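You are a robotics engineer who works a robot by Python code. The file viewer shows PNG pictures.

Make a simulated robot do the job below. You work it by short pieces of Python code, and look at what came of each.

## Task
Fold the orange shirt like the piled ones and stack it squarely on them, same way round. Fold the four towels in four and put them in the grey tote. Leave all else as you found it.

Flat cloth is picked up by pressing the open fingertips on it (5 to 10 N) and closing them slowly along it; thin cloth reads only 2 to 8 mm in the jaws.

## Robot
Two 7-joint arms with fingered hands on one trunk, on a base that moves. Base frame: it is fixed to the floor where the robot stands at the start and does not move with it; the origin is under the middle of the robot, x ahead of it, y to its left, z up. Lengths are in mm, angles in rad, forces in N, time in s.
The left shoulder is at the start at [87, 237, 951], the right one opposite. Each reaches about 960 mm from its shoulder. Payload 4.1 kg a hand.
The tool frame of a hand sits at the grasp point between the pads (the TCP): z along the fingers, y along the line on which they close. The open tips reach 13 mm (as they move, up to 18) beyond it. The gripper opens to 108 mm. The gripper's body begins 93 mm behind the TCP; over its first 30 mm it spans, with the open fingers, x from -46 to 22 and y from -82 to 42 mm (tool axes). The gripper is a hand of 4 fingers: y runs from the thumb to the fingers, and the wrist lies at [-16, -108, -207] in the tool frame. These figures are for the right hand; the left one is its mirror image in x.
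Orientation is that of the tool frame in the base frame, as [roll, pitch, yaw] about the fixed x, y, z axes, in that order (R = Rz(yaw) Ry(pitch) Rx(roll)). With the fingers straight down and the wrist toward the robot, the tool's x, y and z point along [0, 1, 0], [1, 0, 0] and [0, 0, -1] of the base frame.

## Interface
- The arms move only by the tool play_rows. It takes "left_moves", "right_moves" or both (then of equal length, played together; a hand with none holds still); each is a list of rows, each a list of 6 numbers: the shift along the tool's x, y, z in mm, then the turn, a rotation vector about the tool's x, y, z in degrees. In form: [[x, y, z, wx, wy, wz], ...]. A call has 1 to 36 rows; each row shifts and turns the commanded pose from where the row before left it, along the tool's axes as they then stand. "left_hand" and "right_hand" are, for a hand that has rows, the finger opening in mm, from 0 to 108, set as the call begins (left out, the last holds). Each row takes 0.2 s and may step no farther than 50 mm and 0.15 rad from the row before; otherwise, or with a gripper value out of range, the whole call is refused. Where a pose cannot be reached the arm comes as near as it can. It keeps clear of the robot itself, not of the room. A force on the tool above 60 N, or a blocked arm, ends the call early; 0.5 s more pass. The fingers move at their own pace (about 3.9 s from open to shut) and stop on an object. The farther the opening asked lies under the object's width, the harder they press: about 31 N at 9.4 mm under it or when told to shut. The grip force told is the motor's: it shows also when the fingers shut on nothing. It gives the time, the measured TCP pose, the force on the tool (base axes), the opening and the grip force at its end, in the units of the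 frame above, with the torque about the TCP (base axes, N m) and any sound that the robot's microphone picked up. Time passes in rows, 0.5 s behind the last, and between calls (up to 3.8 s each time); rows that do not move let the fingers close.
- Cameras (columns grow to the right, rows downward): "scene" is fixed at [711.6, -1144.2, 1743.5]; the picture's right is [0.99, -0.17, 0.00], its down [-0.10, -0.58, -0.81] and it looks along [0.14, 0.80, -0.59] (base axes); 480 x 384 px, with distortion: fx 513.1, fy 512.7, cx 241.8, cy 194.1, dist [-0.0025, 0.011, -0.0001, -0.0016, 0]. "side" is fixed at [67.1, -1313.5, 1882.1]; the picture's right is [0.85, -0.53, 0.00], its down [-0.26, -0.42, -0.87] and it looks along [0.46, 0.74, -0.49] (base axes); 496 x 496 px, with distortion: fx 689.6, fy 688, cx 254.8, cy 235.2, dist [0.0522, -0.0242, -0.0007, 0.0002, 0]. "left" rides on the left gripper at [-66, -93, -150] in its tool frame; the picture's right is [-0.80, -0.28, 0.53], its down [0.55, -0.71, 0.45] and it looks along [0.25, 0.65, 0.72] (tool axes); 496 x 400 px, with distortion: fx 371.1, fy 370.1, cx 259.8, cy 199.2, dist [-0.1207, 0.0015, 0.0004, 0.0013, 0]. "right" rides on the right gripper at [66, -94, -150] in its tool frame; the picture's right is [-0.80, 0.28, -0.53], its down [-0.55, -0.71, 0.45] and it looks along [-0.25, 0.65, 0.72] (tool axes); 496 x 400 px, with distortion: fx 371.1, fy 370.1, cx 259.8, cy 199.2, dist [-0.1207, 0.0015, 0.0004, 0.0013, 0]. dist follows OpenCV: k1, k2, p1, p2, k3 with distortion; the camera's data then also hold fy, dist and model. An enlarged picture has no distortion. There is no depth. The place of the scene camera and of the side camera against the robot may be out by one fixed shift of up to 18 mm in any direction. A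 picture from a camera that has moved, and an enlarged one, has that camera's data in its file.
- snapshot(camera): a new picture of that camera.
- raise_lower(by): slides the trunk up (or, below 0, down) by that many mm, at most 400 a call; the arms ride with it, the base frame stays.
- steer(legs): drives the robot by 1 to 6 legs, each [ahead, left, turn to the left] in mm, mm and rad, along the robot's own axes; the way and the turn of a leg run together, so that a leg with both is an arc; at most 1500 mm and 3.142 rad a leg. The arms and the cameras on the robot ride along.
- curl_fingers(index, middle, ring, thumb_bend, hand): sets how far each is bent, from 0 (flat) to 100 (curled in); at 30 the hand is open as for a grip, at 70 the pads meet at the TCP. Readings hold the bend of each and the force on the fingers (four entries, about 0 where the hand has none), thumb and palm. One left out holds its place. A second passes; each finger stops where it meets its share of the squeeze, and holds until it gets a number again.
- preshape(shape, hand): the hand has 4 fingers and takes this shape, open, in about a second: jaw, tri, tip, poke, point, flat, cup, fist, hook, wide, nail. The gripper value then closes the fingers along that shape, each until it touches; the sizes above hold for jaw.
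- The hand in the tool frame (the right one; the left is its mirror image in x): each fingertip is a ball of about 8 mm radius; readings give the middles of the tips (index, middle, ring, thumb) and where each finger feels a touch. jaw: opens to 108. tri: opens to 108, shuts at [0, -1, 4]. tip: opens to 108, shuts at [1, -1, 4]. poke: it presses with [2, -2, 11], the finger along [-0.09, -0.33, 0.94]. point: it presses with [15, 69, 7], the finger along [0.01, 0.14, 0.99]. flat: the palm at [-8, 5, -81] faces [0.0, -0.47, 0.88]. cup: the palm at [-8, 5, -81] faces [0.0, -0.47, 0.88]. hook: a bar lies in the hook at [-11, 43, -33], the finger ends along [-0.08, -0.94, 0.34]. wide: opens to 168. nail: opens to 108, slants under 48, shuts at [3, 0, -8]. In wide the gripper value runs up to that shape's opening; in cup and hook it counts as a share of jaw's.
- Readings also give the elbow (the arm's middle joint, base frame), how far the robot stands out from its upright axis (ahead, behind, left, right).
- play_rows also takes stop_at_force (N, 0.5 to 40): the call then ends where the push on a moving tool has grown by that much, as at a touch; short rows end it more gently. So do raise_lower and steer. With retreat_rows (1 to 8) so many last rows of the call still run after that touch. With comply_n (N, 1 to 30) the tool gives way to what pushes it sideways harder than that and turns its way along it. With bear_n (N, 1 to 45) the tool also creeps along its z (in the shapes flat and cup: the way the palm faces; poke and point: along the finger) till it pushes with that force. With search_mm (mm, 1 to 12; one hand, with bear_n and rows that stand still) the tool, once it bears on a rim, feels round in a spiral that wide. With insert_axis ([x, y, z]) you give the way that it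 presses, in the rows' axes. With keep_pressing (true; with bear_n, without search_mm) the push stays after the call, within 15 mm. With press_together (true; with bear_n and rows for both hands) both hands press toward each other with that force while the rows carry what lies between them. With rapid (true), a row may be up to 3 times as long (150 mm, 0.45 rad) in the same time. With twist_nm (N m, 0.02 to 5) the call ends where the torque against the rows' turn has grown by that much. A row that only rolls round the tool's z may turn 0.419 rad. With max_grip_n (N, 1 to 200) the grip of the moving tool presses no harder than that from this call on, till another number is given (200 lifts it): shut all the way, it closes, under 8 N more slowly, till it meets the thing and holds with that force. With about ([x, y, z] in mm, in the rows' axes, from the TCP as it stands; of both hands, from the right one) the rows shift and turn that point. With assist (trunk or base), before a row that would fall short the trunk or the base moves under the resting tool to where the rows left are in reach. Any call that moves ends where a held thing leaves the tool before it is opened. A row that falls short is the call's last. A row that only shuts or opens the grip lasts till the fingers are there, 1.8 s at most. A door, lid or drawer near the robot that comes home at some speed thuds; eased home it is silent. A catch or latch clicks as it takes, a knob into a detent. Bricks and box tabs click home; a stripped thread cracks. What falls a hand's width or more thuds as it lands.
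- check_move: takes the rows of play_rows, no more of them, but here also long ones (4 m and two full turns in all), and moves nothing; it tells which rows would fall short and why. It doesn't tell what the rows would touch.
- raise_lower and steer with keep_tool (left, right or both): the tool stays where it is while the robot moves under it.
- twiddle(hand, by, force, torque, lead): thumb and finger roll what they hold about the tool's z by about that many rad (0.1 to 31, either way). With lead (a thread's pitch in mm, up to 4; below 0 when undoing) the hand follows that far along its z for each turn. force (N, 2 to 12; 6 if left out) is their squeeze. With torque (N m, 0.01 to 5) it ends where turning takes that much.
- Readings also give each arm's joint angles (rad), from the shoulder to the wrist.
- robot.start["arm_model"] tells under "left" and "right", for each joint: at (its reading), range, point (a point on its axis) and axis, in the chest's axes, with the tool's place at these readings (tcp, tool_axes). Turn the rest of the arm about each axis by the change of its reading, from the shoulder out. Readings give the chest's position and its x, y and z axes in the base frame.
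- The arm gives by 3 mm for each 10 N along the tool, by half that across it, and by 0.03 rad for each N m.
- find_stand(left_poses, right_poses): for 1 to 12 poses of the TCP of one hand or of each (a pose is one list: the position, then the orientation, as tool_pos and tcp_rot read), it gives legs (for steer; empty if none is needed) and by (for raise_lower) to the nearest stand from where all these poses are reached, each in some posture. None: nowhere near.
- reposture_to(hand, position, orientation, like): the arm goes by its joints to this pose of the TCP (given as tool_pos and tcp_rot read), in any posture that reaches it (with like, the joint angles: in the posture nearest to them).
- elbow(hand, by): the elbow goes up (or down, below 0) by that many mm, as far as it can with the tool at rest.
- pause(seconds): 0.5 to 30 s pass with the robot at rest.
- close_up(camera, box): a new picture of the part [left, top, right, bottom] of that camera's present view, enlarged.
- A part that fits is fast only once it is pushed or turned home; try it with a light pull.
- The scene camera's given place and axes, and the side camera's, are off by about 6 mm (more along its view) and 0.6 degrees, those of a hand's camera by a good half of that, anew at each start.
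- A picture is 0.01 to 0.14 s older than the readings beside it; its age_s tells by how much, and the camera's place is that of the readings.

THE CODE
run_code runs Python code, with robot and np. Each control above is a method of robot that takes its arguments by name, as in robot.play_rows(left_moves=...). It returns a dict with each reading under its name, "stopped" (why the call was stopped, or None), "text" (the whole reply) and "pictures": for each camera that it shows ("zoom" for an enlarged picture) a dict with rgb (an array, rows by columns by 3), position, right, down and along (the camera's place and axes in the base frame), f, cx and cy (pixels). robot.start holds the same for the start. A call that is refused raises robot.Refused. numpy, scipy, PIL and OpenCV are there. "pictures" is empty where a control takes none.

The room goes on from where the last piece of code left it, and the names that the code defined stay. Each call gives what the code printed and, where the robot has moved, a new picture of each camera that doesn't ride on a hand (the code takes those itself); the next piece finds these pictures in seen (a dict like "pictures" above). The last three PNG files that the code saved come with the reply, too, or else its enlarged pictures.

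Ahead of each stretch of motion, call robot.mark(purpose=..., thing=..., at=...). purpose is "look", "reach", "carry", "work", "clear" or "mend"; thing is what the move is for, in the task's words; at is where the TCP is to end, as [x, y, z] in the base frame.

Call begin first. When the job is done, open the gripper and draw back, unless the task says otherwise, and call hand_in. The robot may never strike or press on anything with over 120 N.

Request:
begin()

```text
The code runs in /workdir/runs/start0.
time: 0.0
left_tool_pos: [461.9, 332.2, 949.5]
left_tcp_rot: [-3.14, 0.002, 1.571]
left_contact_force: [0.0, 0.0, 0.0]
left_ft_torque: [0.0, 0.0, 0.0]
left_gripper_width: 107.7
left_finger_force: 0.0
left_shape: jaw
left_bend: [30.0, 30.0, 30.0, 30.0]
left_finger forces: [0.1, 0.1, 0.1, 0.0, 0.1, 0.1]
left_fingertips: [[-9.0, 61.4, 3.9], [9.6, 62.0, 4.1], [28.2, 62.4, -0.2], [6.3, -60.9, 1.5]]
left_joint angles: [0.883, 1.604, -0.171, 2.101, -1.573, 1.614, -2.372]
left_elbow: [188.0, 601.0, 1018.0]
right_tool_pos: [536.9, -131.3, 973.7]
right_tcp_rot: [-3.14, 0.0, 1.571]
right_contact_force: [0.0, 0.0, 0.0]
right_ft_torque: [0.0, 0.0, 0.0]
right_gripper_width: 108.0
right_finger_force: 0.1
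right_shape: jaw
right_bend: [30.0, 30.0, 30.0, 30.0]
right_finger forces: [0.0, 0.0, 0.0, 0.1, 0.0, 0.0]
right_fingertips: [[8.8, 60.7, 4.5], [-9.8, 62.8, 3.7], [-28.0, 62.2, -0.1], [-7.0, -60.7, 2.2]]
right_joint angles: [1.6, 1.049, -0.789, 1.925, -1.775, 1.801, -1.991]
right_elbow: [386.0, -457.0, 1067.0]
trunk travel left (down, up): [-450.0, 490.0]
robot x, y, heading: [-2.0, -1.4, -0.0]
stands out: [620.0, 290.0, 680.0, 530.0]
chest position: [3.2, 0.8, 943.0]
chest axes: [[1.0, 0.0, -0.0034], [0.0, 1.0, -0.0009], [0.0034, 0.0009, 1.0]]
at 0 s; pictures: scene, side
```

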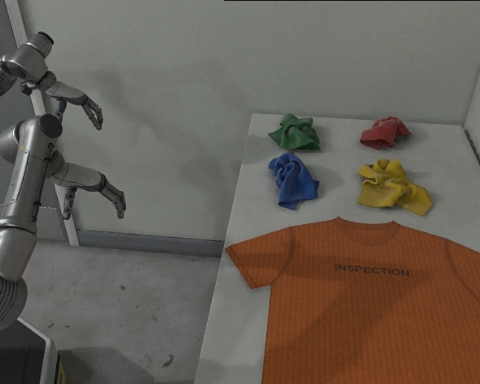

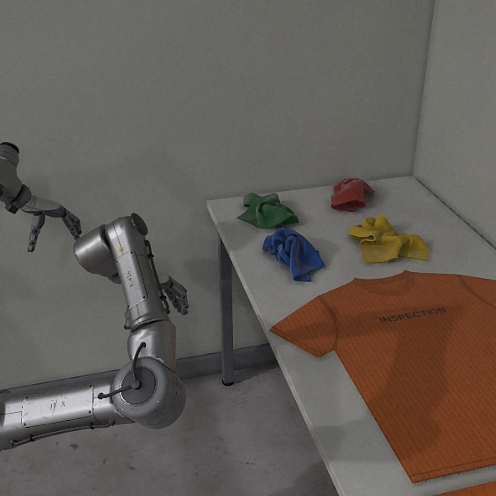

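```python
from PIL import Image
import json
print({k:(v if k not in('pictures',) else None) for k,v in robot.start.items() if k not in ('text',)})
def save(p,name,scale=2):
    im=Image.fromarray(p['rgb']); im=im.resize((im.width*scale,im.height*scale),Image.LANCZOS); im.save(name)
P={}
for c in ['left','right']:
    r=robot.snapshot(camera=c); P[c]=r['pictures'][c]; save(P[c],c+'.png')
    print({k:v for k,v in P[c].items() if k!='rgb'})
p=robot.start['pictures']['side']; save(p,'side.png')
print({k:v for k,v in p.items() if k!='rgb'})
```

```text
{'stopped': None, 'time': 0.0, 'left_tool_pos': [461.9, 332.2, 949.5], 'left_tcp_rot': [-3.14, 0.002, 1.571], 'left_contact_force': [0.0, 0.0, 0.0], 'left_ft_torque': [0.0, 0.0, 0.0], 'left_gripper_width': 107.7, 'left_finger_force': 0.0, 'left_shape': 'jaw', 'left_bend': [30.0, 30.0, 30.0, 30.0], 'left_finger forces': [0.1, 0.1, 0.1, 0.0, 0.1, 0.1], 'left_fingertips': [[-9.0, 61.4, 3.9], [9.6, 62.0, 4.1], [28.2, 62.4, -0.2], [6.3, -60.9, 1.5]], 'left_joint angles': [0.883, 1.604, -0.171, 2.101, -1.573, 1.614, -2.372], 'left_elbow': [188.0, 601.0, 1018.0], 'right_tool_pos': [536.9, -131.3, 973.7], 'right_tcp_rot': [-3.14, 0.0, 1.571], 'right_contact_force': [0.0, 0.0, 0.0], 'right_ft_torque': [0.0, 0.0, 0.0], 'right_gripper_width': 108.0, 'right_finger_force': 0.1, 'right_shape': 'jaw', 'right_bend': [30.0, 30.0, 30.0, 30.0], 'right_finger forces': [0.0, 0.0, 0.0, 0.1, 0.0, 0.0], 'right_fingertips': [[8.8, 60.7, 4.5], [-9.8, 62.8, 3.7], [-28.0, 62.2, -0.1], [-7.0, -60.7, 2.2]], 'right_joint angles': [1.6, 1.049, -0.789, 1.925, -1.775, 1.801, -1.991], 'right_elbow': [386.0, -457.0, 1067.0], 'trunk travel left (down, up)': [-450.0, 490.0], 'robot x, y, heading': [-2.0, -1.4, -0.0], 'stands out': [620.0, 290.0, 680.0, 530.0], 'chest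 position': [3.2, 0.8, 943.0], 'chest axes': [[1.0, 0.0, -0.0034], [0.0, 1.0, -0.0009], [0.0034, 0.0009, 1.0]], 'pictures': None, 'arm_model': {'left': {'at': [0.88366, 1.60431, -0.17104, 2.1005, -1.57202, 1.6146, -2.3712], 'range': [[-1.15192, 2.96706], [-0.40143, 2.56563], [-2.56563, 2.56563], [0.03491, 2.51327], [-2.86234, 2.86234], [-2.00713, 2.00713], [-3.00197, 3.00197]], 'point': [[66.8, 164.8, 0.7], [83.6, 236.1, 8.4], [106.9, 347.6, 23.0], [185.0, 600.3, 76.5], [260.0, 549.5, 139.3], [346.2, 346.5, 216.9], [379.5, 346.6, 173.2]], 'axis': [[0.001, -0.9551, -0.2963], [0.6319, -0.2291, 0.7405], [-0.2032, -0.9709, -0.127], [0.6295, -0.0302, -0.7764], [-0.5445, 0.6957, -0.4686], [0.5535, 0.7177, 0.4225], [-0.6058, -0.0011, 0.7956]], 'slides': [False, False, False, False, False, False, False], 'tcp': [455.4, 330.6, 10.5], 'tool_axes': [[-0.0008, 1.0, 0.0008], [1.0, 0.0008, 0.005], [0.005, 0.0008, -1.0]]}, 'right': {'at': [1.60099, 1.04964, -0.78976, 1.9258, -1.77465, 1.80118, -1.99072], 'range': [[-1.15192, 2.96706], [-0.40143, 2.56563], [-2.56563, 2.56563], [0.03491, 2.51327], [-2.86234, 2.86234], [-2.00713, 2.00713], [-3.00197, 3.00197]], 'point': [[66.8, -166.5, 0.4], [88.4, -233.5, 21.8], [172.4, -307.5, 47.6], [382.8, -457.9, 124.6], [428.3, -375.4, 181.8], [420.9, -149.3, 240.8], [454.2, -149.3, 197.1]], 'axis': [[-0.001, -0.9556, 0.2947], [0.0334, -0.2946, -0.9551], [0.7308, -0.6446, 0.2244], [-0.5037, -0.2875, 0.8147], [0.1779, 0.8883, 0.4235], [-0.7259, 0.409, -0.553], [0.6062, 0.0006, -0.7953]], 'slides': [False, False, False, False, False, False, False], 'tcp': [530.3, -133.0, 34.5], 'tool_axes': [[0.0008, 1.0, 0.0013], [1.0, -0.0008, 0.0055], [0.0055, 0.0013, -1.0]]}}}
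{'position': array([ 369.3,  267.2, 1100.6]), 'right': array([-0.2842, -0.7983, -0.531 ]), 'down': array([-0.7061,  0.549 , -0.4474]), 'along': array([ 0.6486,  0.2478, -0.7197]), 'f': 371.1, 'cx': 259.8, 'cy': 199.2, 'fy': 370.1, 'dist': array([-0.1207,  0.0015,  0.0004,  0.0013,  0.    ]), 'model': 'radial', 'age_s': 0.104}
{'position': array([ 444.1,  -65.5, 1124.1]), 'right': array([ 0.2817, -0.7981,  0.5325]), 'down': array([-0.7072, -0.5479, -0.4469]), 'along': array([ 0.6484, -0.2508, -0.7188]), 'f': 371.1, 'cx': 259.8, 'cy': 199.2, 'fy': 370.1, 'dist': array([-0.1207,  0.0015,  0.0004,  0.0013,  0.    ]), 'model': 'radial', 'age_s': 0.112}
{'position': array([   67.1, -1313.5,  1882.1]), 'right': array([ 0.8506, -0.5258,  0.    ]), 'down': array([-0.2601, -0.4208, -0.8691]), 'along': array([ 0.457 ,  0.7392, -0.4947]), 'f': 689.6, 'cx': 254.8, 'cy': 235.2, 'fy': 688.0, 'dist': array([ 0.0522, -0.0242, -0.0007,  0.0002,  0.    ]), 'model': 'radial', 'age_s': 0.123}
at 0 s; pictures: left.png, right.png, side.png
```

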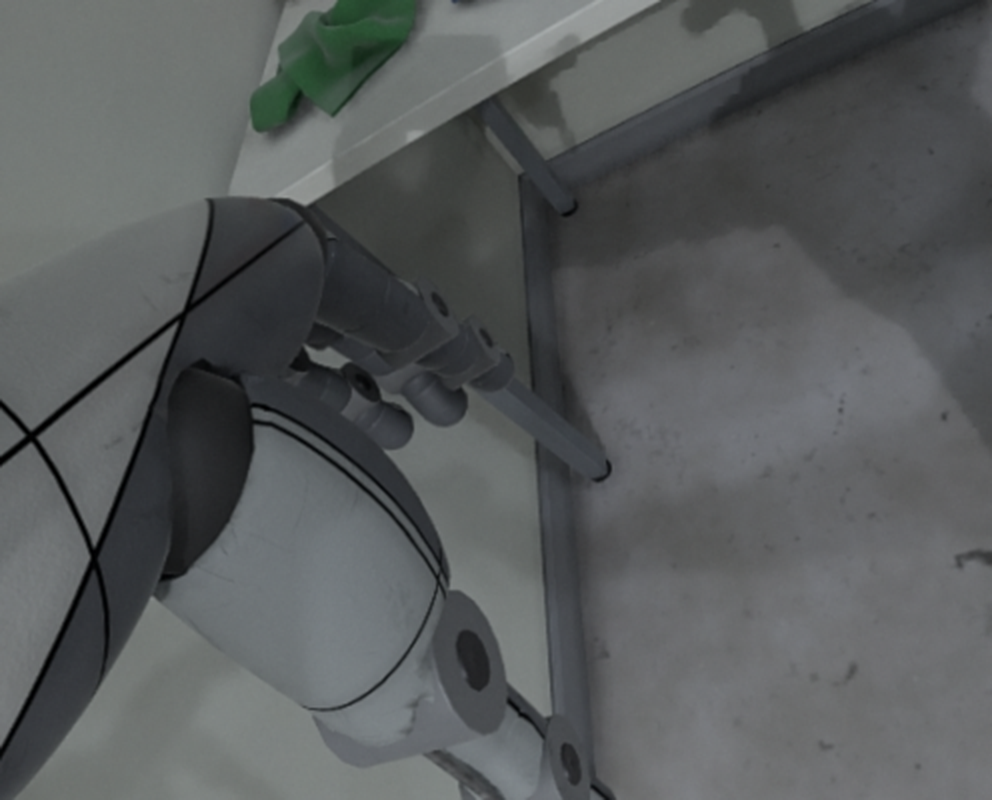

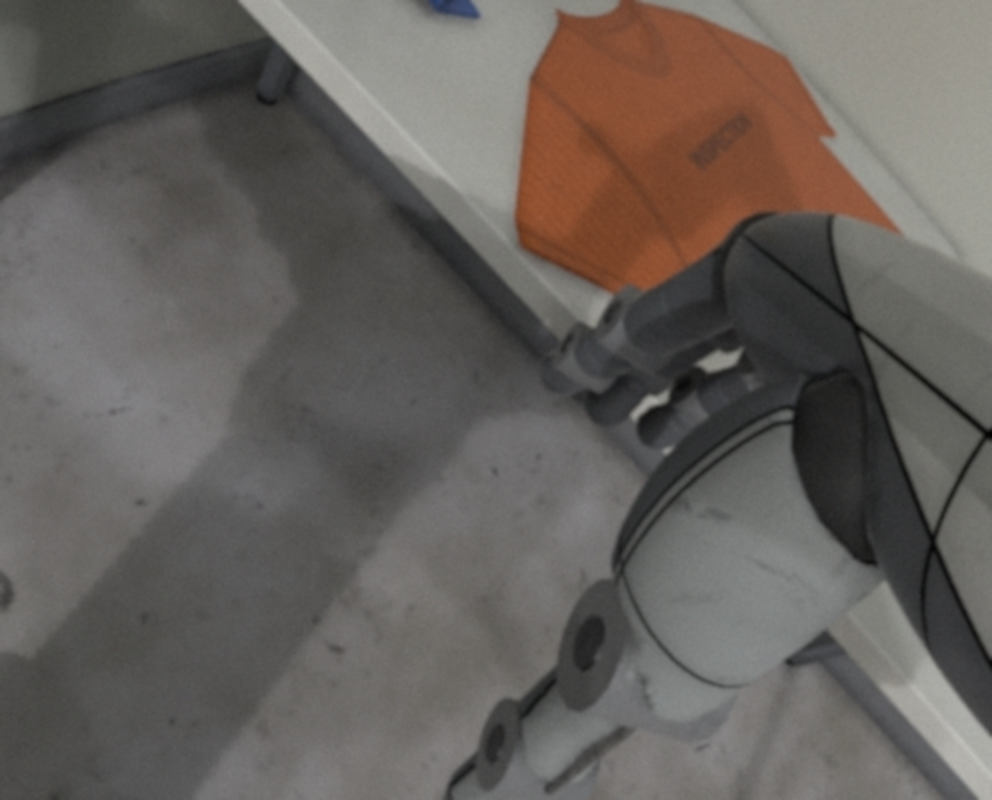

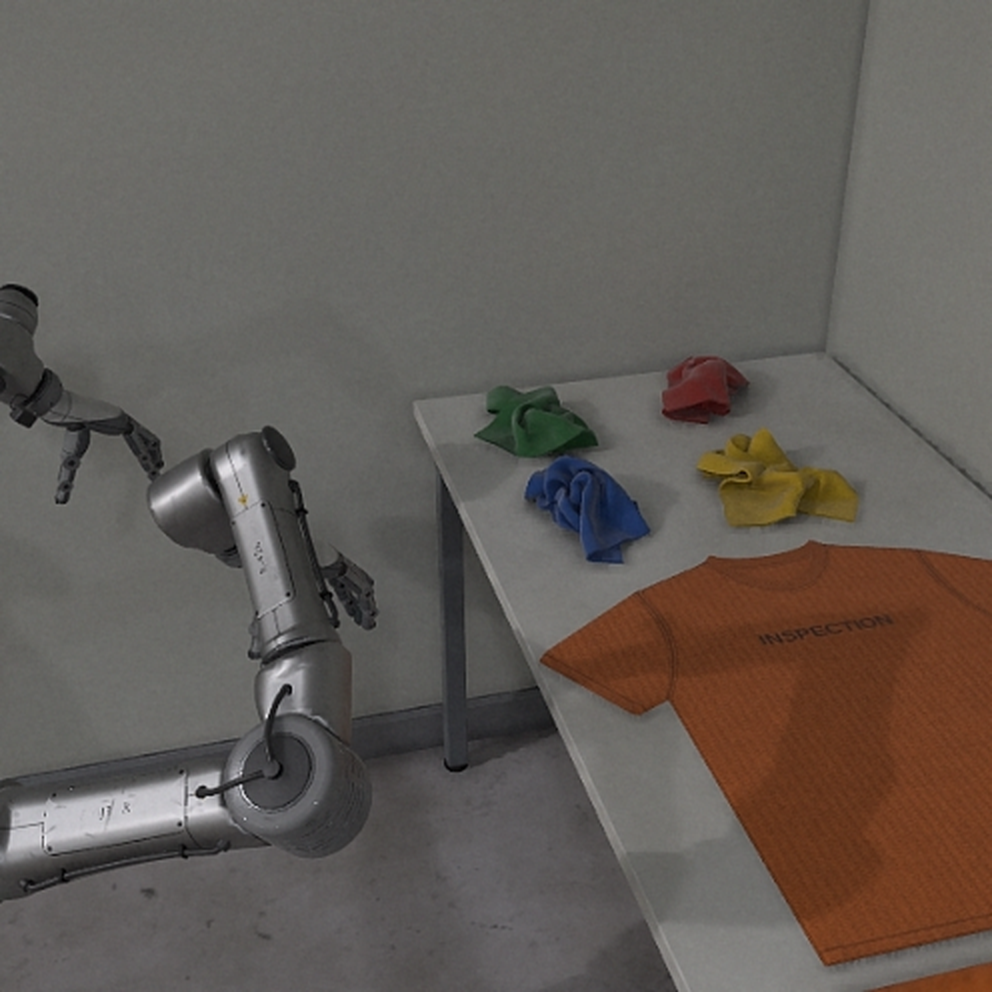

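```python
import cv2
from scipy.spatial.transform import Rotation as Rot
def K(p): return np.array([[p['f'],0,p['cx']],[0,p.get('fy',p['f']),p['cy']],[0,0,1.]])
def D(p): 
    d=p.get('dist',None)
    return np.zeros(5) if d is None else np.array(d,float)
def Rc(p): return np.array([p['right'],p['down'],p['along']],float)
def ray(p,u,v):
    x=cv2.undistortPoints(np.array([[[u,v]]],float),K(p),D(p))[0,0]
    d=Rc(p).T@np.array([x[0],x[1],1.]); return np.array(p['position'],float),d/np.linalg.norm(d)
def onz(p,u,v,z):
    o,d=ray(p,u,v); return o+d*(z-o[2])/d[2]
def proj(p,X):
    X=np.atleast_2d(np.array(X,float)); c=(X-np.array(p['position']))@Rc(p).T
    x=c[:,0]/c[:,2]; y=c[:,1]/c[:,2]; k=D(p); r2=x*x+y*y
    f=1+k[0]*r2+k[1]*r2**2+k[4]*r2**3
    xd=x*f+2*k[2]*x*y+k[3]*(r2+2*x*x); yd=y*f+k[2]*(r2+2*y*y)+2*k[3]*x*y
    uv=np.stack([p['f']*xd+p['cx'],p.get('fy',p['f'])*yd+p['cy']],1)
    uv[(c[:,2]<1)|(r2>1.6)]=-1000
    return uv
def tri(*obs):
    A=np.zeros((3,3));b=np.zeros(3);L=[]
    for p,u,v in obs:
        o,d=ray(p,u,v);M=np.eye(3)-np.outer(d,d);A+=M;b+=M@o;L.append((M,o))
    X=np.linalg.solve(A,b); return X.round(1),[round(float(np.linalg.norm(M@(X-o))),1) for M,o in L]
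S0=robot.start['pictures']['scene'];D0=robot.start['pictures']['side']
z=[]
for c,b in [('scene',[210,95,480,311]),('side',[190,150,496,456])]:
    r=robot.close_up(camera=c,box=b); q=r['pictures']['zoom']; z.append(q); print(q['rgb'].shape,{k:v for k,v in q.items() if k!='rgb'}); save(q,c+'z.png',2)
save(S0,'scene.png',2)
```

```text
(384, 480, 3) {'position': array([  711.6, -1144.2,  1743.5]), 'right': array([ 0.9859, -0.1676,  0.    ]), 'down': array([-0.0989, -0.5817, -0.8074]), 'along': array([ 0.1353,  0.796 , -0.59  ]), 'f': 910.2, 'cx': 56.4, 'cy': 176.1, 'age_s': 0.109}
(496, 496, 3) {'position': array([   67.1, -1313.5,  1882.1]), 'right': array([ 0.8506, -0.5258,  0.    ]), 'down': array([-0.2601, -0.4208, -0.8691]), 'along': array([ 0.457 ,  0.7392, -0.4947]), 'f': 1119.4, 'cx': 105.9, 'cy': 138.3, 'age_s': 0.123}
at 0 s; pictures: scenez.png, sidez.png, scene.png
```

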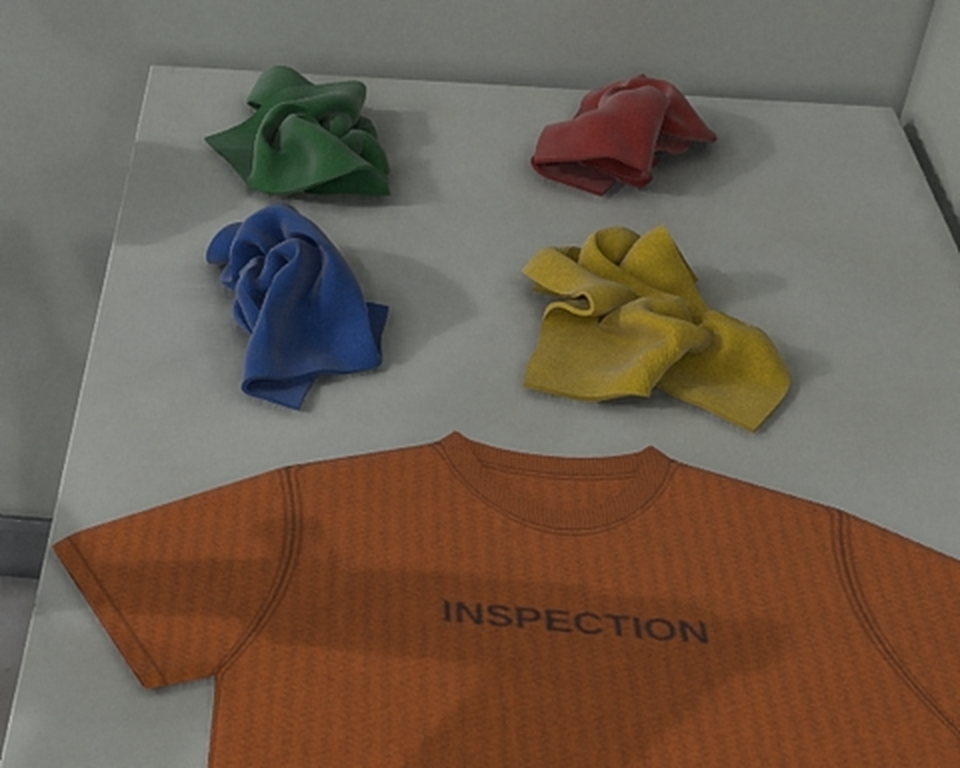

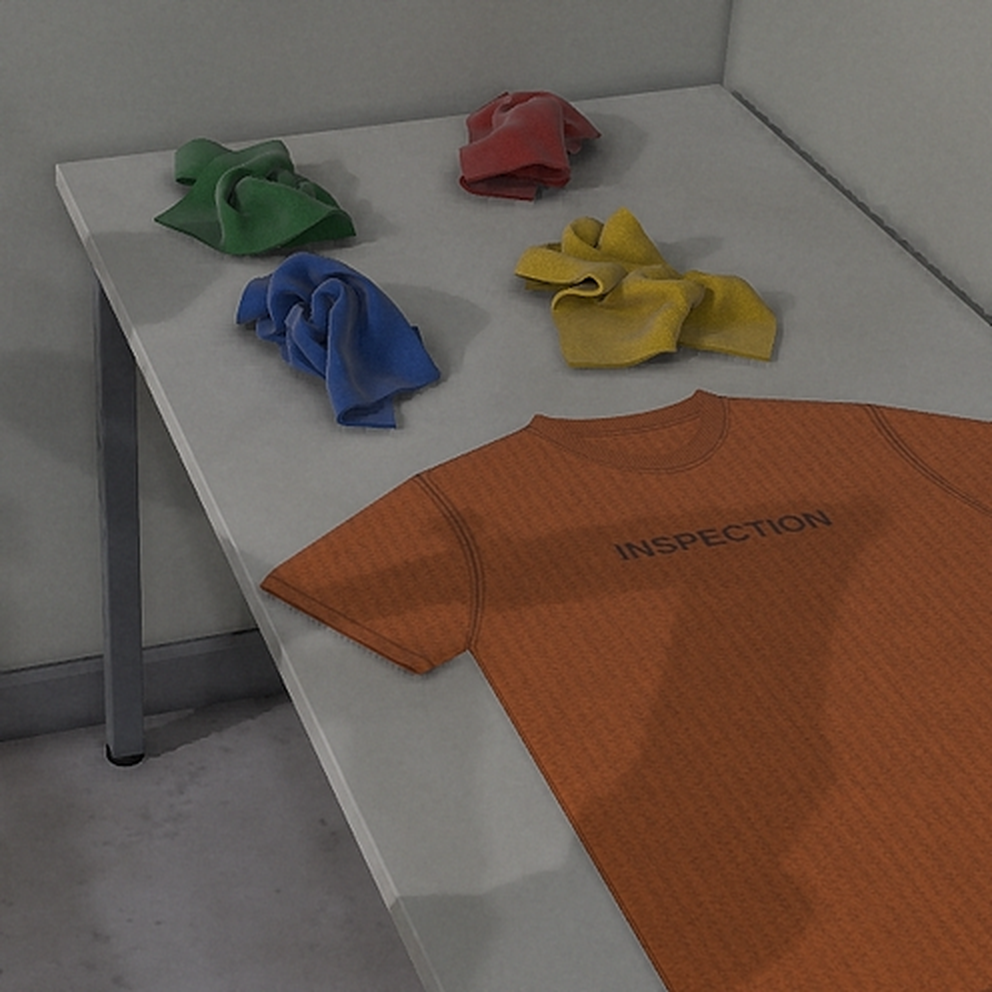

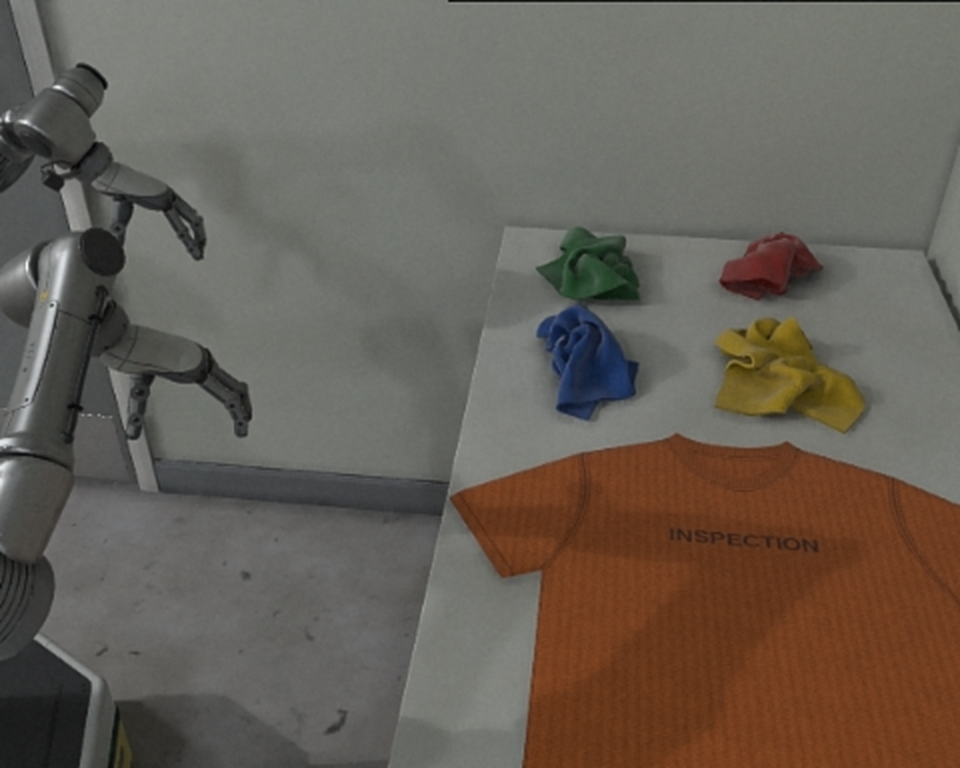

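```python
a,b=z
pairs={'tabNL':((151,66),(57,164)),'tabFL':((893,108),(721,85)),'sleeveTop':((53,548),(261,585)),'sleeveBot':((147,688),(421,674)),'pit':((215,680),(468,651)),'colL':((456,431),(537,414)),'colR':((652,446),(699,390)),'yel':((756,431),(771,360)),'blue':((300,409),(396,428)),'green':((205,139),(155,220))}
for k,(u,v) in pairs.items():
    print(k,tri((a,(u[0]-.5)/2,(u[1]-.5)/2),(b,(v[0]-.5)/2,(v[1]-.5)/2)))
print(tri((a,53/2,548/2),(b,261/2,585/2),(P['right'],520/2,243/2)))
print(tri((a,456/2,431/2),(b,537/2,414/2),(P['right'],558/2,10/2)))
```

```text
tabNL (array([1046.9,  588.6,  821.4]), [13.4, 13.4])
tabFL (array([1797.9,  378.8,  814. ]), [13.6, 13.6])
sleeveTop (array([ 837.8, -134.9,  810.5]), [6.7, 6.7])
sleeveBot (array([ 882.5, -284.4,  807.3]), [6.8, 6.8])
pit (array([ 931.9, -278.2,  802.1]), [5.5, 5.5])
colL (array([1183.1,  -48.2,  805.9]), [8.9, 8.9])
colR (array([1335.9,  -89.7,  802.4]), [9.0, 9.0])
yel (array([1428.1,  -85.4,  802.1]), [9.1, 9.1])
blue (array([1063.6,   -1.4,  807.4]), [9.7, 9.7])
green (array([1072.8,  428. ,  819.1]), [12.8, 12.8])
(array([ 839.2, -134.3,  811.1]), [5.5, 8.1, 3.3])
(array([1176.3,  -60.1,  813.8]), [10.4, 8.0, 2.5])
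at 0 s; pictures: none, as the robot has not moved
```

```python
from PIL import ImageDraw
TH=np.radians(-16.0)
def ortho(p,z,xr,yr,s=1.0,th=0,grid=100,org=(0,0)):
    # image: up = +x', left=+y'
    xs=np.arange(xr[1],xr[0],-1/s); ys=np.arange(yr[1],yr[0],-1/s)
    Y,X=np.meshgrid(ys,xs); c,sn=np.cos(th),np.sin(th)
    W=np.stack([org[0]+c*X-sn*Y,org[1]+sn*X+c*Y,np.full(X.shape,z)],-1).reshape(-1,3)
    uv=proj(p,W).reshape(X.shape+(2,)).astype(np.float32)
    im=Image.fromarray(cv2.remap(p['rgb'],uv[...,0],uv[...,1],cv2.INTER_CUBIC))
    if grid:
        d=ImageDraw.Draw(im,'RGBA')
        for x in np.arange(np.ceil(xr[0]/grid)*grid,xr[1],grid):
            r=(xr[1]-x)*s; d.line([(0,r),(im.width,r)],fill=(255,255,255,60)); d.text((2,r),str(int(x)),fill=(255,255,0,255))
        for y in np.arange(np.ceil(yr[0]/grid)*grid,yr[1],grid):
            r=(yr[1]-y)*s; d.line([(r,0),(r,im.height)],fill=(255,255,255,60)); d.text((r+2,2),str(int(y)),fill=(255,255,0,255))
    return im
ortho(S0,805,(700,1800),(-900,1000),0.6,TH).save('o1.png')
ortho(D0,805,(700,1800),(-900,1000),0.6,TH).save('o2.png')
ortho(P['right'],805,(700,1800),(-900,1000),0.6,TH).save('o3.png')
```

```text
at 0 s; pictures: o1.png, o2.png, o3.png
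```

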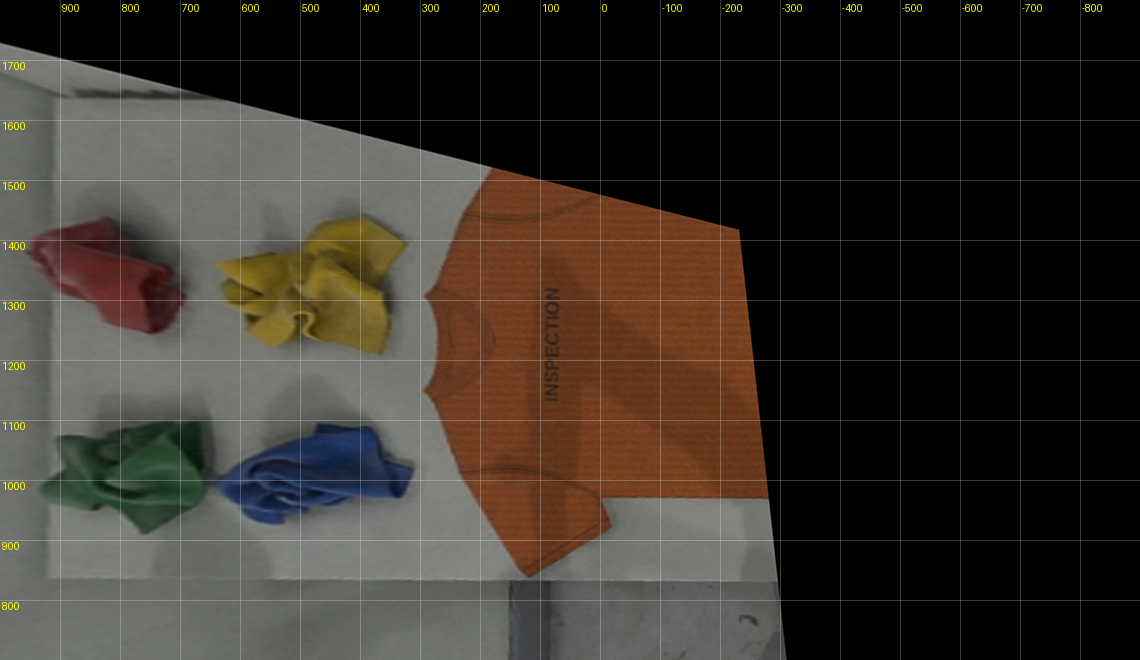

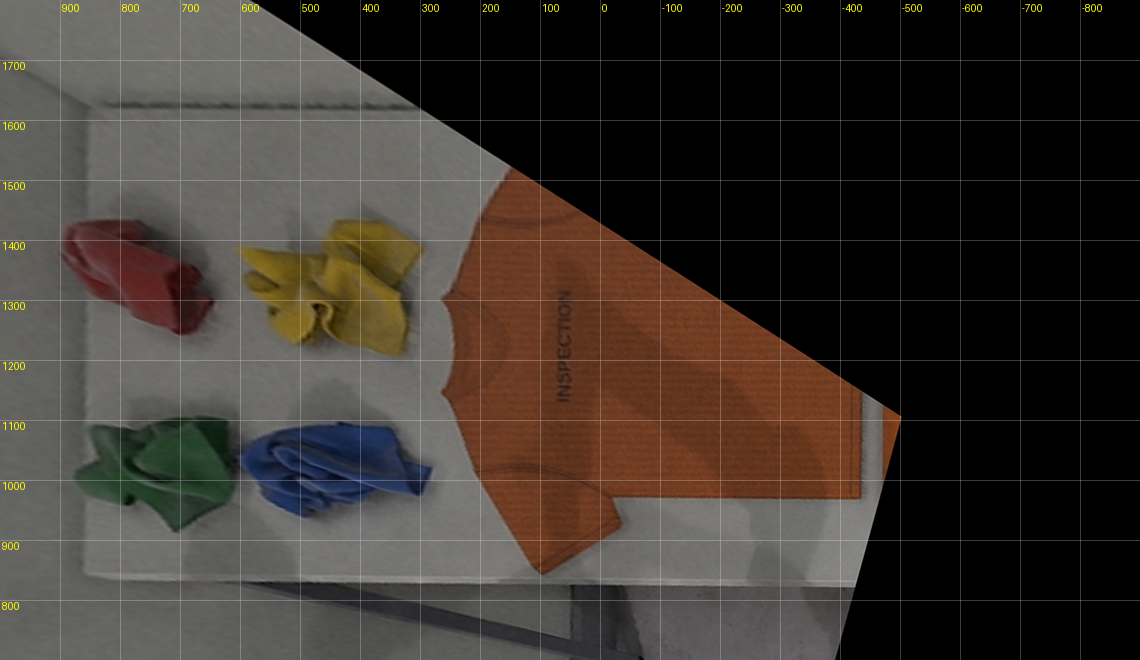

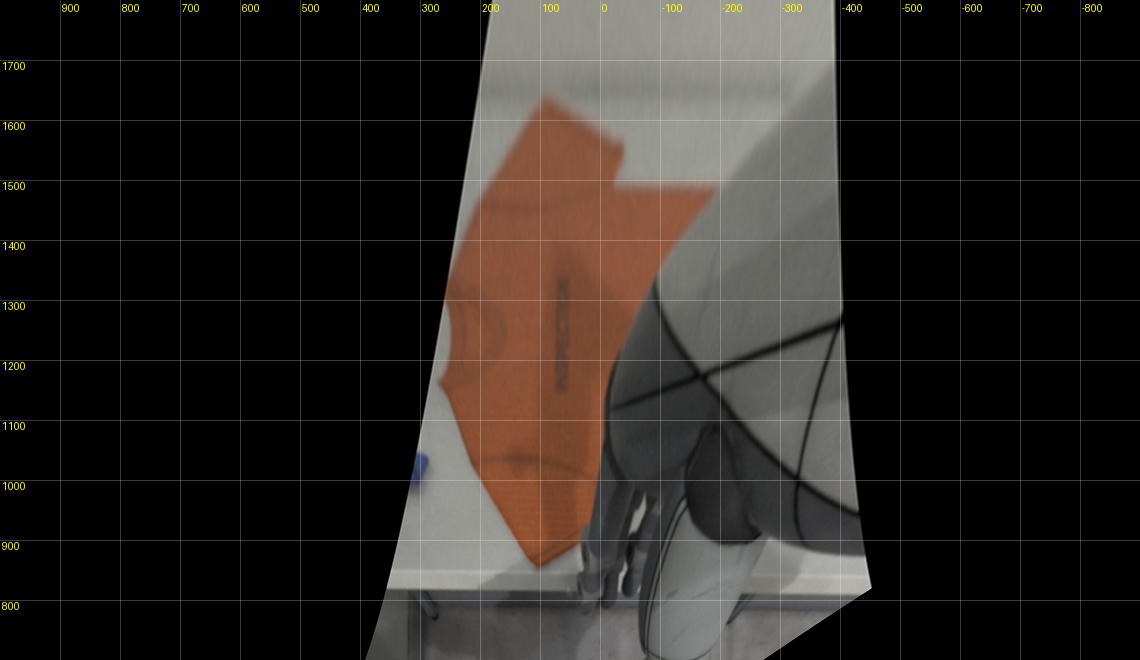

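```python
import time
def T2B(p):
    p=np.array(p,float);c,s=np.cos(TH),np.sin(TH); q=p.copy(); q[...,0]=c*p[...,0]-s*p[...,1]; q[...,1]=s*p[...,0]+c*p[...,1]; return q
def B2T(p):
    p=np.array(p,float);c,s=np.cos(TH),np.sin(TH); q=p.copy(); q[...,0]=c*p[...,0]+s*p[...,1]; q[...,1]=-s*p[...,0]+c*p[...,1]; return q
for nm,c,u,v in [('legR','right',792/2,660/2),('legR2','right',268/2,98/2),('legL','left',603/2,472/2),('legL2','left',570/2,208/2)]:
    print(nm,B2T(onz(P[c],u,v,0)).round())
r=robot.close_up(camera='right',box=[340,260,496,400]); save(r['pictures']['zoom'],'a.png',2)
r=robot.close_up(camera='side',box=[376,376,496,496]); save(r['pictures']['zoom'],'b.png',2)
r=robot.close_up(camera='scene',box=[0,240,180,384]); save(r['pictures']['zoom'],'c.png',2)
```

```text
legR [1577. -910.    0.]
legR2 [1607.  819.    0.]
legL [904. 833.   0.]
legL2 [1600.  828.    0.]
at 0 s; pictures: a.png, b.png, c.png
```

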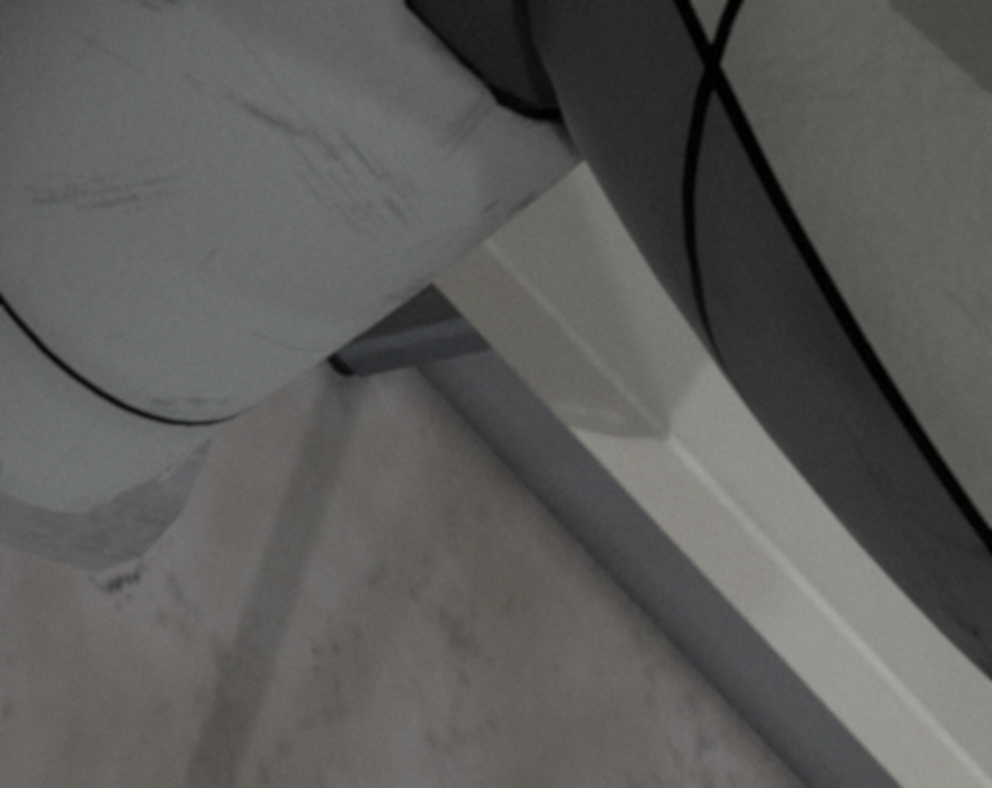

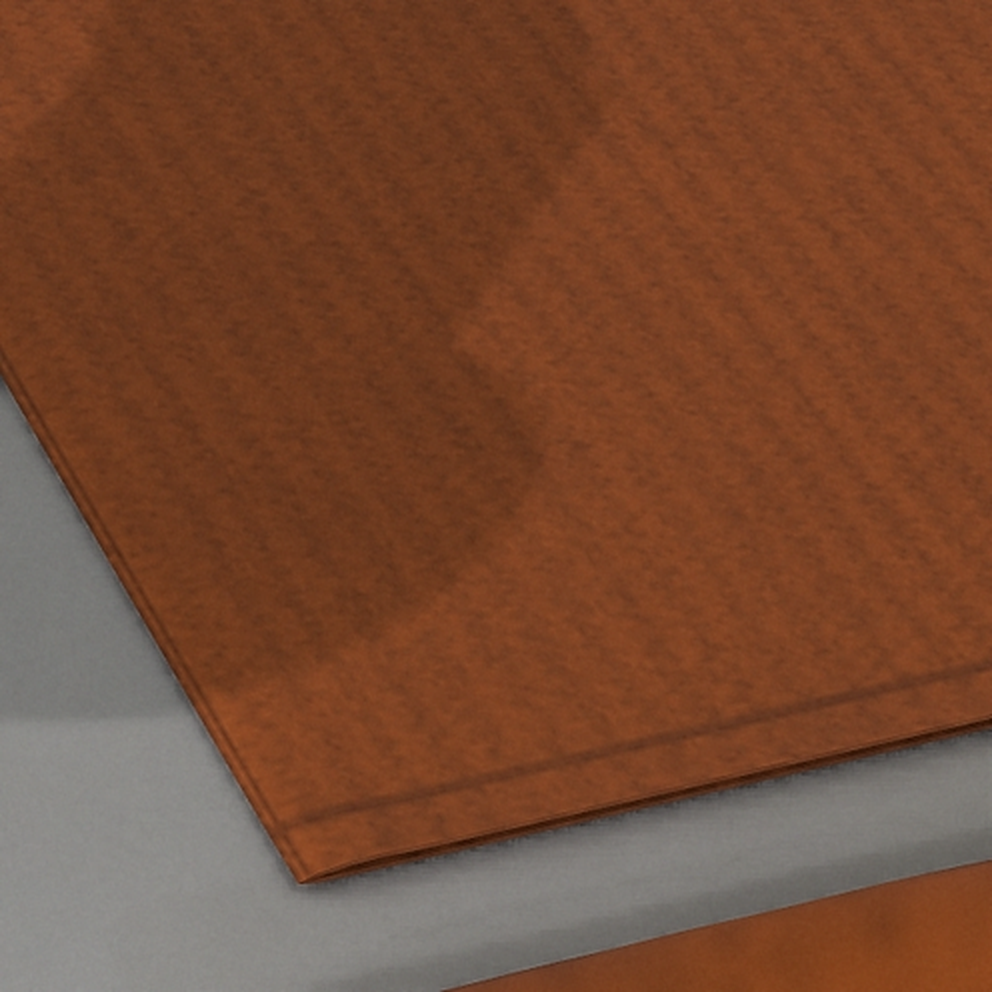

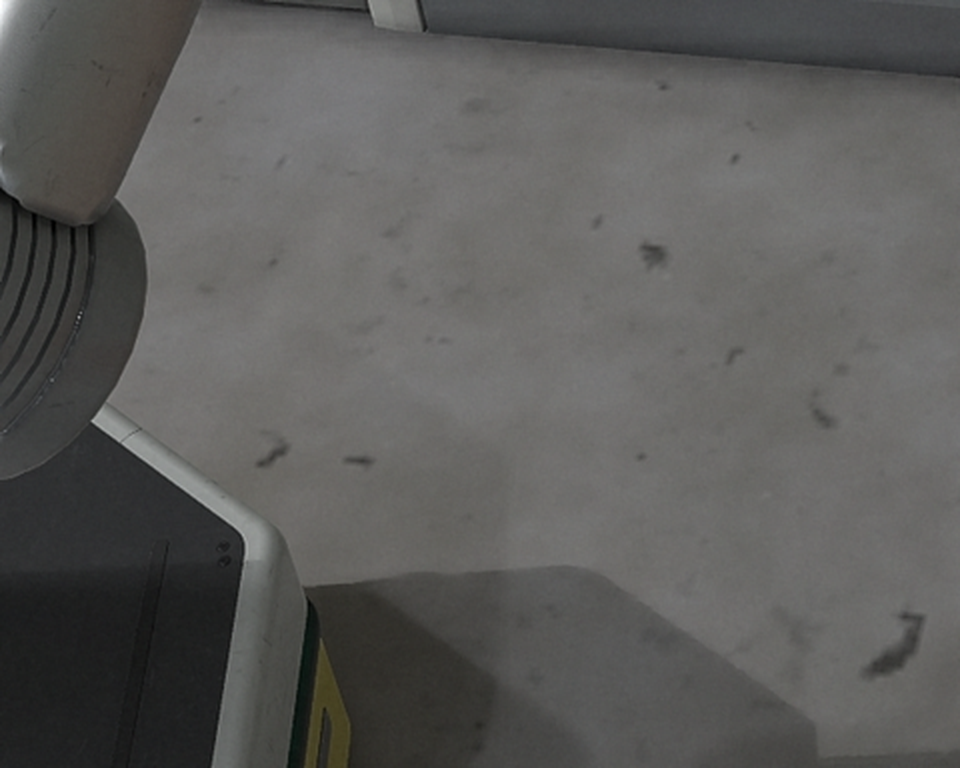

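```python
from scipy.spatial.transform import Slerp
from scipy.optimize import least_squares
LAST=dict(robot.start)
def upd(r):
    global LAST
    for k,v in r.items():
        if k not in('pictures','text'): LAST[k]=v
    return r
RT=Rot.from_euler('z',TH)
def pose(h):
    # table frame
    return B2T(LAST[h+'_tool_pos']), RT.inv()*Rot.from_euler('xyz',LAST[h+'_tcp_rot'])
R0=Rot.from_matrix(np.array([[0,1,0],[1,0,0],[0,0,-1.]]).T)
def ori(yaw=0,pitch=0,roll=0):
    # yaw: direction of thumb->fingers (deg, from table x'); pitch>0 tilts the fingers' z toward that direction; roll about that direction
    return Rot.from_euler('z',yaw,degrees=True)*Rot.from_euler('y',-pitch,degrees=True)*Rot.from_euler('x',roll,degrees=True)*R0
def unori(R):
    e=(R*R0.inv()).as_euler('ZYX',degrees=True); return np.array([e[0],-e[1],e[2]]).round(1)
def st(r=None):
    if r is not None:
        upd(r); print('t',r.get('time'),'stopped',r.get('stopped'), [ (k,r[k]) for k in r if 'sound' in k.lower() or 'heard' in k.lower()])
    for h in('left','right'):
        p,R=pose(h); print(' ',h,p.round(1),unori(R),'F',B2T(LAST[h+'_contact_force']).round(1),'w',LAST[h+'_gripper_width'],'gf',LAST[h+'_finger_force'],'elb',B2T(LAST[h+'_elbow']).round())
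    b=LAST['robot x, y, heading']; print('  base',B2T([b[0],b[1],0])[:2].round(1),round(np.degrees(b[2]-TH),1),'chest',B2T(LAST['chest position']).round(1))
AM=robot.start['arm_model']
def fk(h,q,full=False):
    m=AM[h]; R=np.eye(3); t=np.zeros(3); pts=[]
    for i in range(7):
        a=np.array(m['axis'][i]); a=a/np.linalg.norm(a); p=np.array(m['point'][i])
        pts.append(R@p+t)
        Ri=Rot.from_rotvec(a*(q[i]-m['at'][i])).as_matrix()
        t=t+R@(p-Ri@p); R=R@Ri
    P_=R@np.array(m['tcp'])+t; A=R@np.array(m['tool_axes']).T
    return (P_,A,np.array(pts)) if full else (P_,A)
def ik(h,p,R,base,chz,q0=None,n=1,seed=0):
    # p,R in table frame; base=(x',y',heading deg)
    Rb=Rot.from_euler('z',base[2],degrees=True); pc=Rb.inv().apply(np.array(p,float)-[base[0],base[1],chz]); Rcst=(Rb.inv()*R).as_matrix()
    rg=np.array(AM[h]['range']); rs=np.random.RandomState(seed); out=[]
    for i in range(n):
        s=np.array(q0 if q0 is not None else AM[h]['at']) if i==0 else rs.uniform(rg[:,0],rg[:,1])
        s=np.clip(s,rg[:,0]+.031,rg[:,1]-.031)
        def f(q):
            P_,A=fk(h,q); return np.r_[P_-pc,200*Rot.from_matrix(A@Rcst.T).as_rotvec(),0.3*(q-s)]
        r=least_squares(f,s,bounds=(rg[:,0]+.03,rg[:,1]-.03),max_nfev=60)
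        out.append((np.linalg.norm(r.fun[:6]),r.x))
    out.sort(key=lambda x:x[0]); return out[0]
def rows_from(p0,R0_,path):
    rows=[];p=np.array(p0,float);R=R0_
    for q,Q in path:
        d=R.inv().apply(np.array(q,float)-p); w=(R.inv()*Q).as_rotvec(degrees=True)
        rows.append([float(x) for x in np.r_[d,w]]); p=np.array(q,float);R=Q
    return rows
def seg(p0,Ra,p1,Rb,n,ease=False):
    sl=Slerp([0,1],Rot.concatenate([Ra,Rb])); out=[]
    for i in range(1,n+1):
        t=i/n
        if ease: t=0.5*t+0.5*(0.5-0.5*np.cos(np.pi*t))
        out.append((np.array(p0,float)*(1-t)+np.array(p1,float)*t,sl(min(t,1.0))))
    return out
def nrows(p0,Ra,p1,Rb,v=40,w=7):
    return int(max(1,np.ceil(np.linalg.norm(np.array(p1,float)-p0)/v),np.ceil(np.degrees((Ra.inv()*Rb).magnitude())/w)))
st()
for h in('left','right'):
    P_,A,pts=fk(h,LAST[h+'_joint angles'],True); print(P_,np.linalg.norm(np.diff(pts,axis=0),axis=1))
for bx in (560,620,680):
  for chz in (1100,1200,1300):
    print(bx,chz,[round(ik('left',p,ori(*o),(bx,-80,0),chz)[0],1) for p,o in [((1480,190,805),(0,0)),((1600,100,805),(0,0)),((1600,100,805),(0,25)),((980,190,805),(0,0)),((860,100,805),(0,0)),((1400,200,805),(-90,0)),((1050,200,805),(-90,0))]])
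```

```text
left [352.4 446.6 949.5] [16.  -0.1 -0.1] F [0. 0. 0.] w 107.7 gf 0.0 elb [  15.  630. 1018.]
  right [552.3  21.8 973.7] [16.  -0.1  0. ] F [0. 0. 0.] w 108.0 gf 0.1 elb [ 497. -333. 1067.]
  base [-1.5 -1.9] 16.0 chest [  2.9   1.7 943. ]
[455.55501219 330.59772063  10.20384419] [ 73.65609276 114.84032393 269.85023624 110.22467963 233.79734815
  54.94169637]
[ 530.54236294 -132.85366558   34.3692146 ] [ 73.57662672 114.88098189 269.84684545 110.21950826 233.78830167
  54.94160536]
560 1100 [np.float64(24.7), np.float64(105.0), np.float64(64.1), np.float64(0.0), np.float64(72.7), np.float64(47.9), np.float64(35.3)]
560 1200 [np.float64(37.9), np.float64(124.9), np.float64(92.8), np.float64(0.0), np.float64(49.5), np.float64(61.1), np.float64(0.6)]
560 1300 [np.float64(63.5), np.float64(156.0), np.float64(132.5), np.float64(0.0), np.float64(29.3), np.float64(83.0), np.float64(0.0)]
620 1100 [np.float64(0.0), np.float64(59.0), np.float64(11.9), np.float64(29.8), np.float64(89.0), np.float64(10.0), np.float64(46.1)]
620 1200 [np.float64(2.2), np.float64(76.5), np.float64(38.7), np.float64(0.1), np.float64(69.1), np.float64(23.6), np.float64(3.9)]
620 1300 [np.float64(22.5), np.float64(106.4), np.float64(79.7), np.float64(0.0), np.float64(31.3), np.float64(45.8), np.float64(0.0)]
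680 1100 [np.float64(0.0), np.float64(16.6), np.float64(0.0), np.float64(59.4), np.float64(130.9), np.float64(0.9), np.float64(55.4)]
680 1200 [np.float64(0.0), np.float64(31.8), np.float64(0.0), np.float64(24.8), np.float64(74.2), np.float64(0.0), np.float64(6.5)]
680 1300 [np.float64(0.0), np.float64(59.0), np.float64(27.7), np.float64(0.0), np.float64(33.9), np.float64(10.0), np.float64(0.0)]
at 0 s; pictures: none, as the robot has not moved
```

```python
def base():
    b=LAST['robot x, y, heading']; p=B2T([b[0],b[1],0]); return np.array([p[0],p[1],np.degrees(b[2]-TH)])
def leg_to(x,y,hd=0,frm=None):
    b=base() if frm is None else frm; a=np.radians(b[2]); d=np.array([x-b[0],y-b[1]]); d=np.array([[np.cos(a),np.sin(a)],[-np.sin(a),np.cos(a)]])@d
    t=np.radians(hd-b[2])
    if abs(t)>1e-4:
        V=np.array([[np.sin(t),-(1-np.cos(t))],[1-np.cos(t),np.sin(t)]])/t; d=np.linalg.solve(V,d)
    return [float(d[0]),float(d[1]),float(t)]
def mark(purpose,thing,at): robot.mark(purpose=purpose,thing=thing,at=[float(x) for x in T2B(at)])
PICS=[]
def snap(c,name=None,scale=2):
    r=robot.snapshot(camera=c); p=r['pictures'][c]; PICS.append((c,LAST.get('time'),p))
    if name: save(p,name,scale)
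    return p
def zoom(c,box,name=None,scale=2):
    r=robot.close_up(camera=c,box=[int(round(x)) for x in box]); p=r['pictures']['zoom']; PICS.append((c+'z',LAST.get('time'),p))
    if name: save(p,name,scale)
    return p
mark('reach','orange shirt',[1000,-260,1270])
r=robot.raise_lower(by=300); st(r)
r=robot.steer(legs=[leg_to(480,-130,0)]); st(r); print(r['text'])
L1=snap('left','l.png');R1=snap('right','r.png')
```

```text
t 4.3 stopped None []
  left [ 352.6  446.9 1249. ] [16.  -0.2 -0.1] F [ 0.4  0.6 -0.4] w 107.7 gf 0.0 elb [  15.  630. 1318.]
  right [ 552.6   22.4 1273.4] [16.  -0.2 -0.1] F [-1.5 -0.1 -1.1] w 108.0 gf 0.0 elb [ 498. -333. 1367.]
  base [-1.5 -1.9] 16.0 chest [   3.9    2.3 1243.7]
t 8.1 stopped None []
  left [ 947.2  208.6 1249.1] [ 0.4 -0.2 -0.1] F [-0.7  0.1 -0.3] w 107.7 gf 0.0 elb [ 671.  476. 1318.]
  right [1025.1 -254.4 1272.9] [ 0.3 -0.2 -0.1] F [-1.7 -1.1 -0.8] w 108.0 gf 0.1 elb [ 875. -581. 1367.]
  base [ 488.7 -123.1] 0.2 chest [ 491.3 -125.5 1243.7]
time: 8.1
left_tool_pos: [968.0, -60.6, 1249.1]
left_tcp_rot: [-3.138, 0.002, 1.299]
left_contact_force: [-0.6, 0.3, -0.3]
left_ft_torque: [-0.21, -0.17, 0.08]
left_gripper_width: 107.7
left_finger_force: 0.0
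left_shape: jaw
left_bend: [30.0, 30.0, 30.0, 30.0]
left_finger forces: [0.0, 0.0, 0.1, 0.0, 0.0, 0.1]
left_fingertips: [[-9.0, 61.4, 3.9], [9.6, 62.0, 4.1], [28.2, 62.4, -0.2], [6.3, -60.9, 1.5]]
left_joint angles: [0.876, 1.604, -0.164, 2.103, -1.571, 1.616, -2.37]
left_elbow: [776.0, 273.0, 1318.0]
right_tool_pos: [915.3, -527.1, 1272.9]
right_tcp_rot: [-3.138, 0.002, 1.297]
right_contact_force: [-1.9, -0.6, -0.8]
right_ft_torque: [0.07, -0.42, 0.04]
right_gripper_width: 108.0
right_finger_force: 0.1
right_shape: jaw
right_bend: [30.0, 30.0, 30.0, 30.0]
right_finger forces: [0.0, 0.1, 0.0, 0.0, 0.0, 0.0]
right_fingertips: [[8.8, 60.7, 4.5], [-9.8, 62.8, 3.7], [-28.0, 62.2, -0.1], [-7.0, -60.7, 2.2]]
right_joint angles: [1.6, 1.049, -0.791, 1.929, -1.775, 1.803, -1.988]
right_elbow: [681.0, -800.0, 1367.0]
trunk travel left (down, up): [-751.0, 189.0]
robot x, y, heading: [435.8, -253.0, -0.275]
stands out: [620.0, 290.0, 680.0, 530.0]
chest position: [437.7, -256.1, 1243.7]
chest axes: [[0.9629, -0.2699, -0.0042], [0.2699, 0.9629, -0.0006], [0.0042, -0.0005, 1.0]]
at 8 s; pictures: scene, side, l.png, r.png
```

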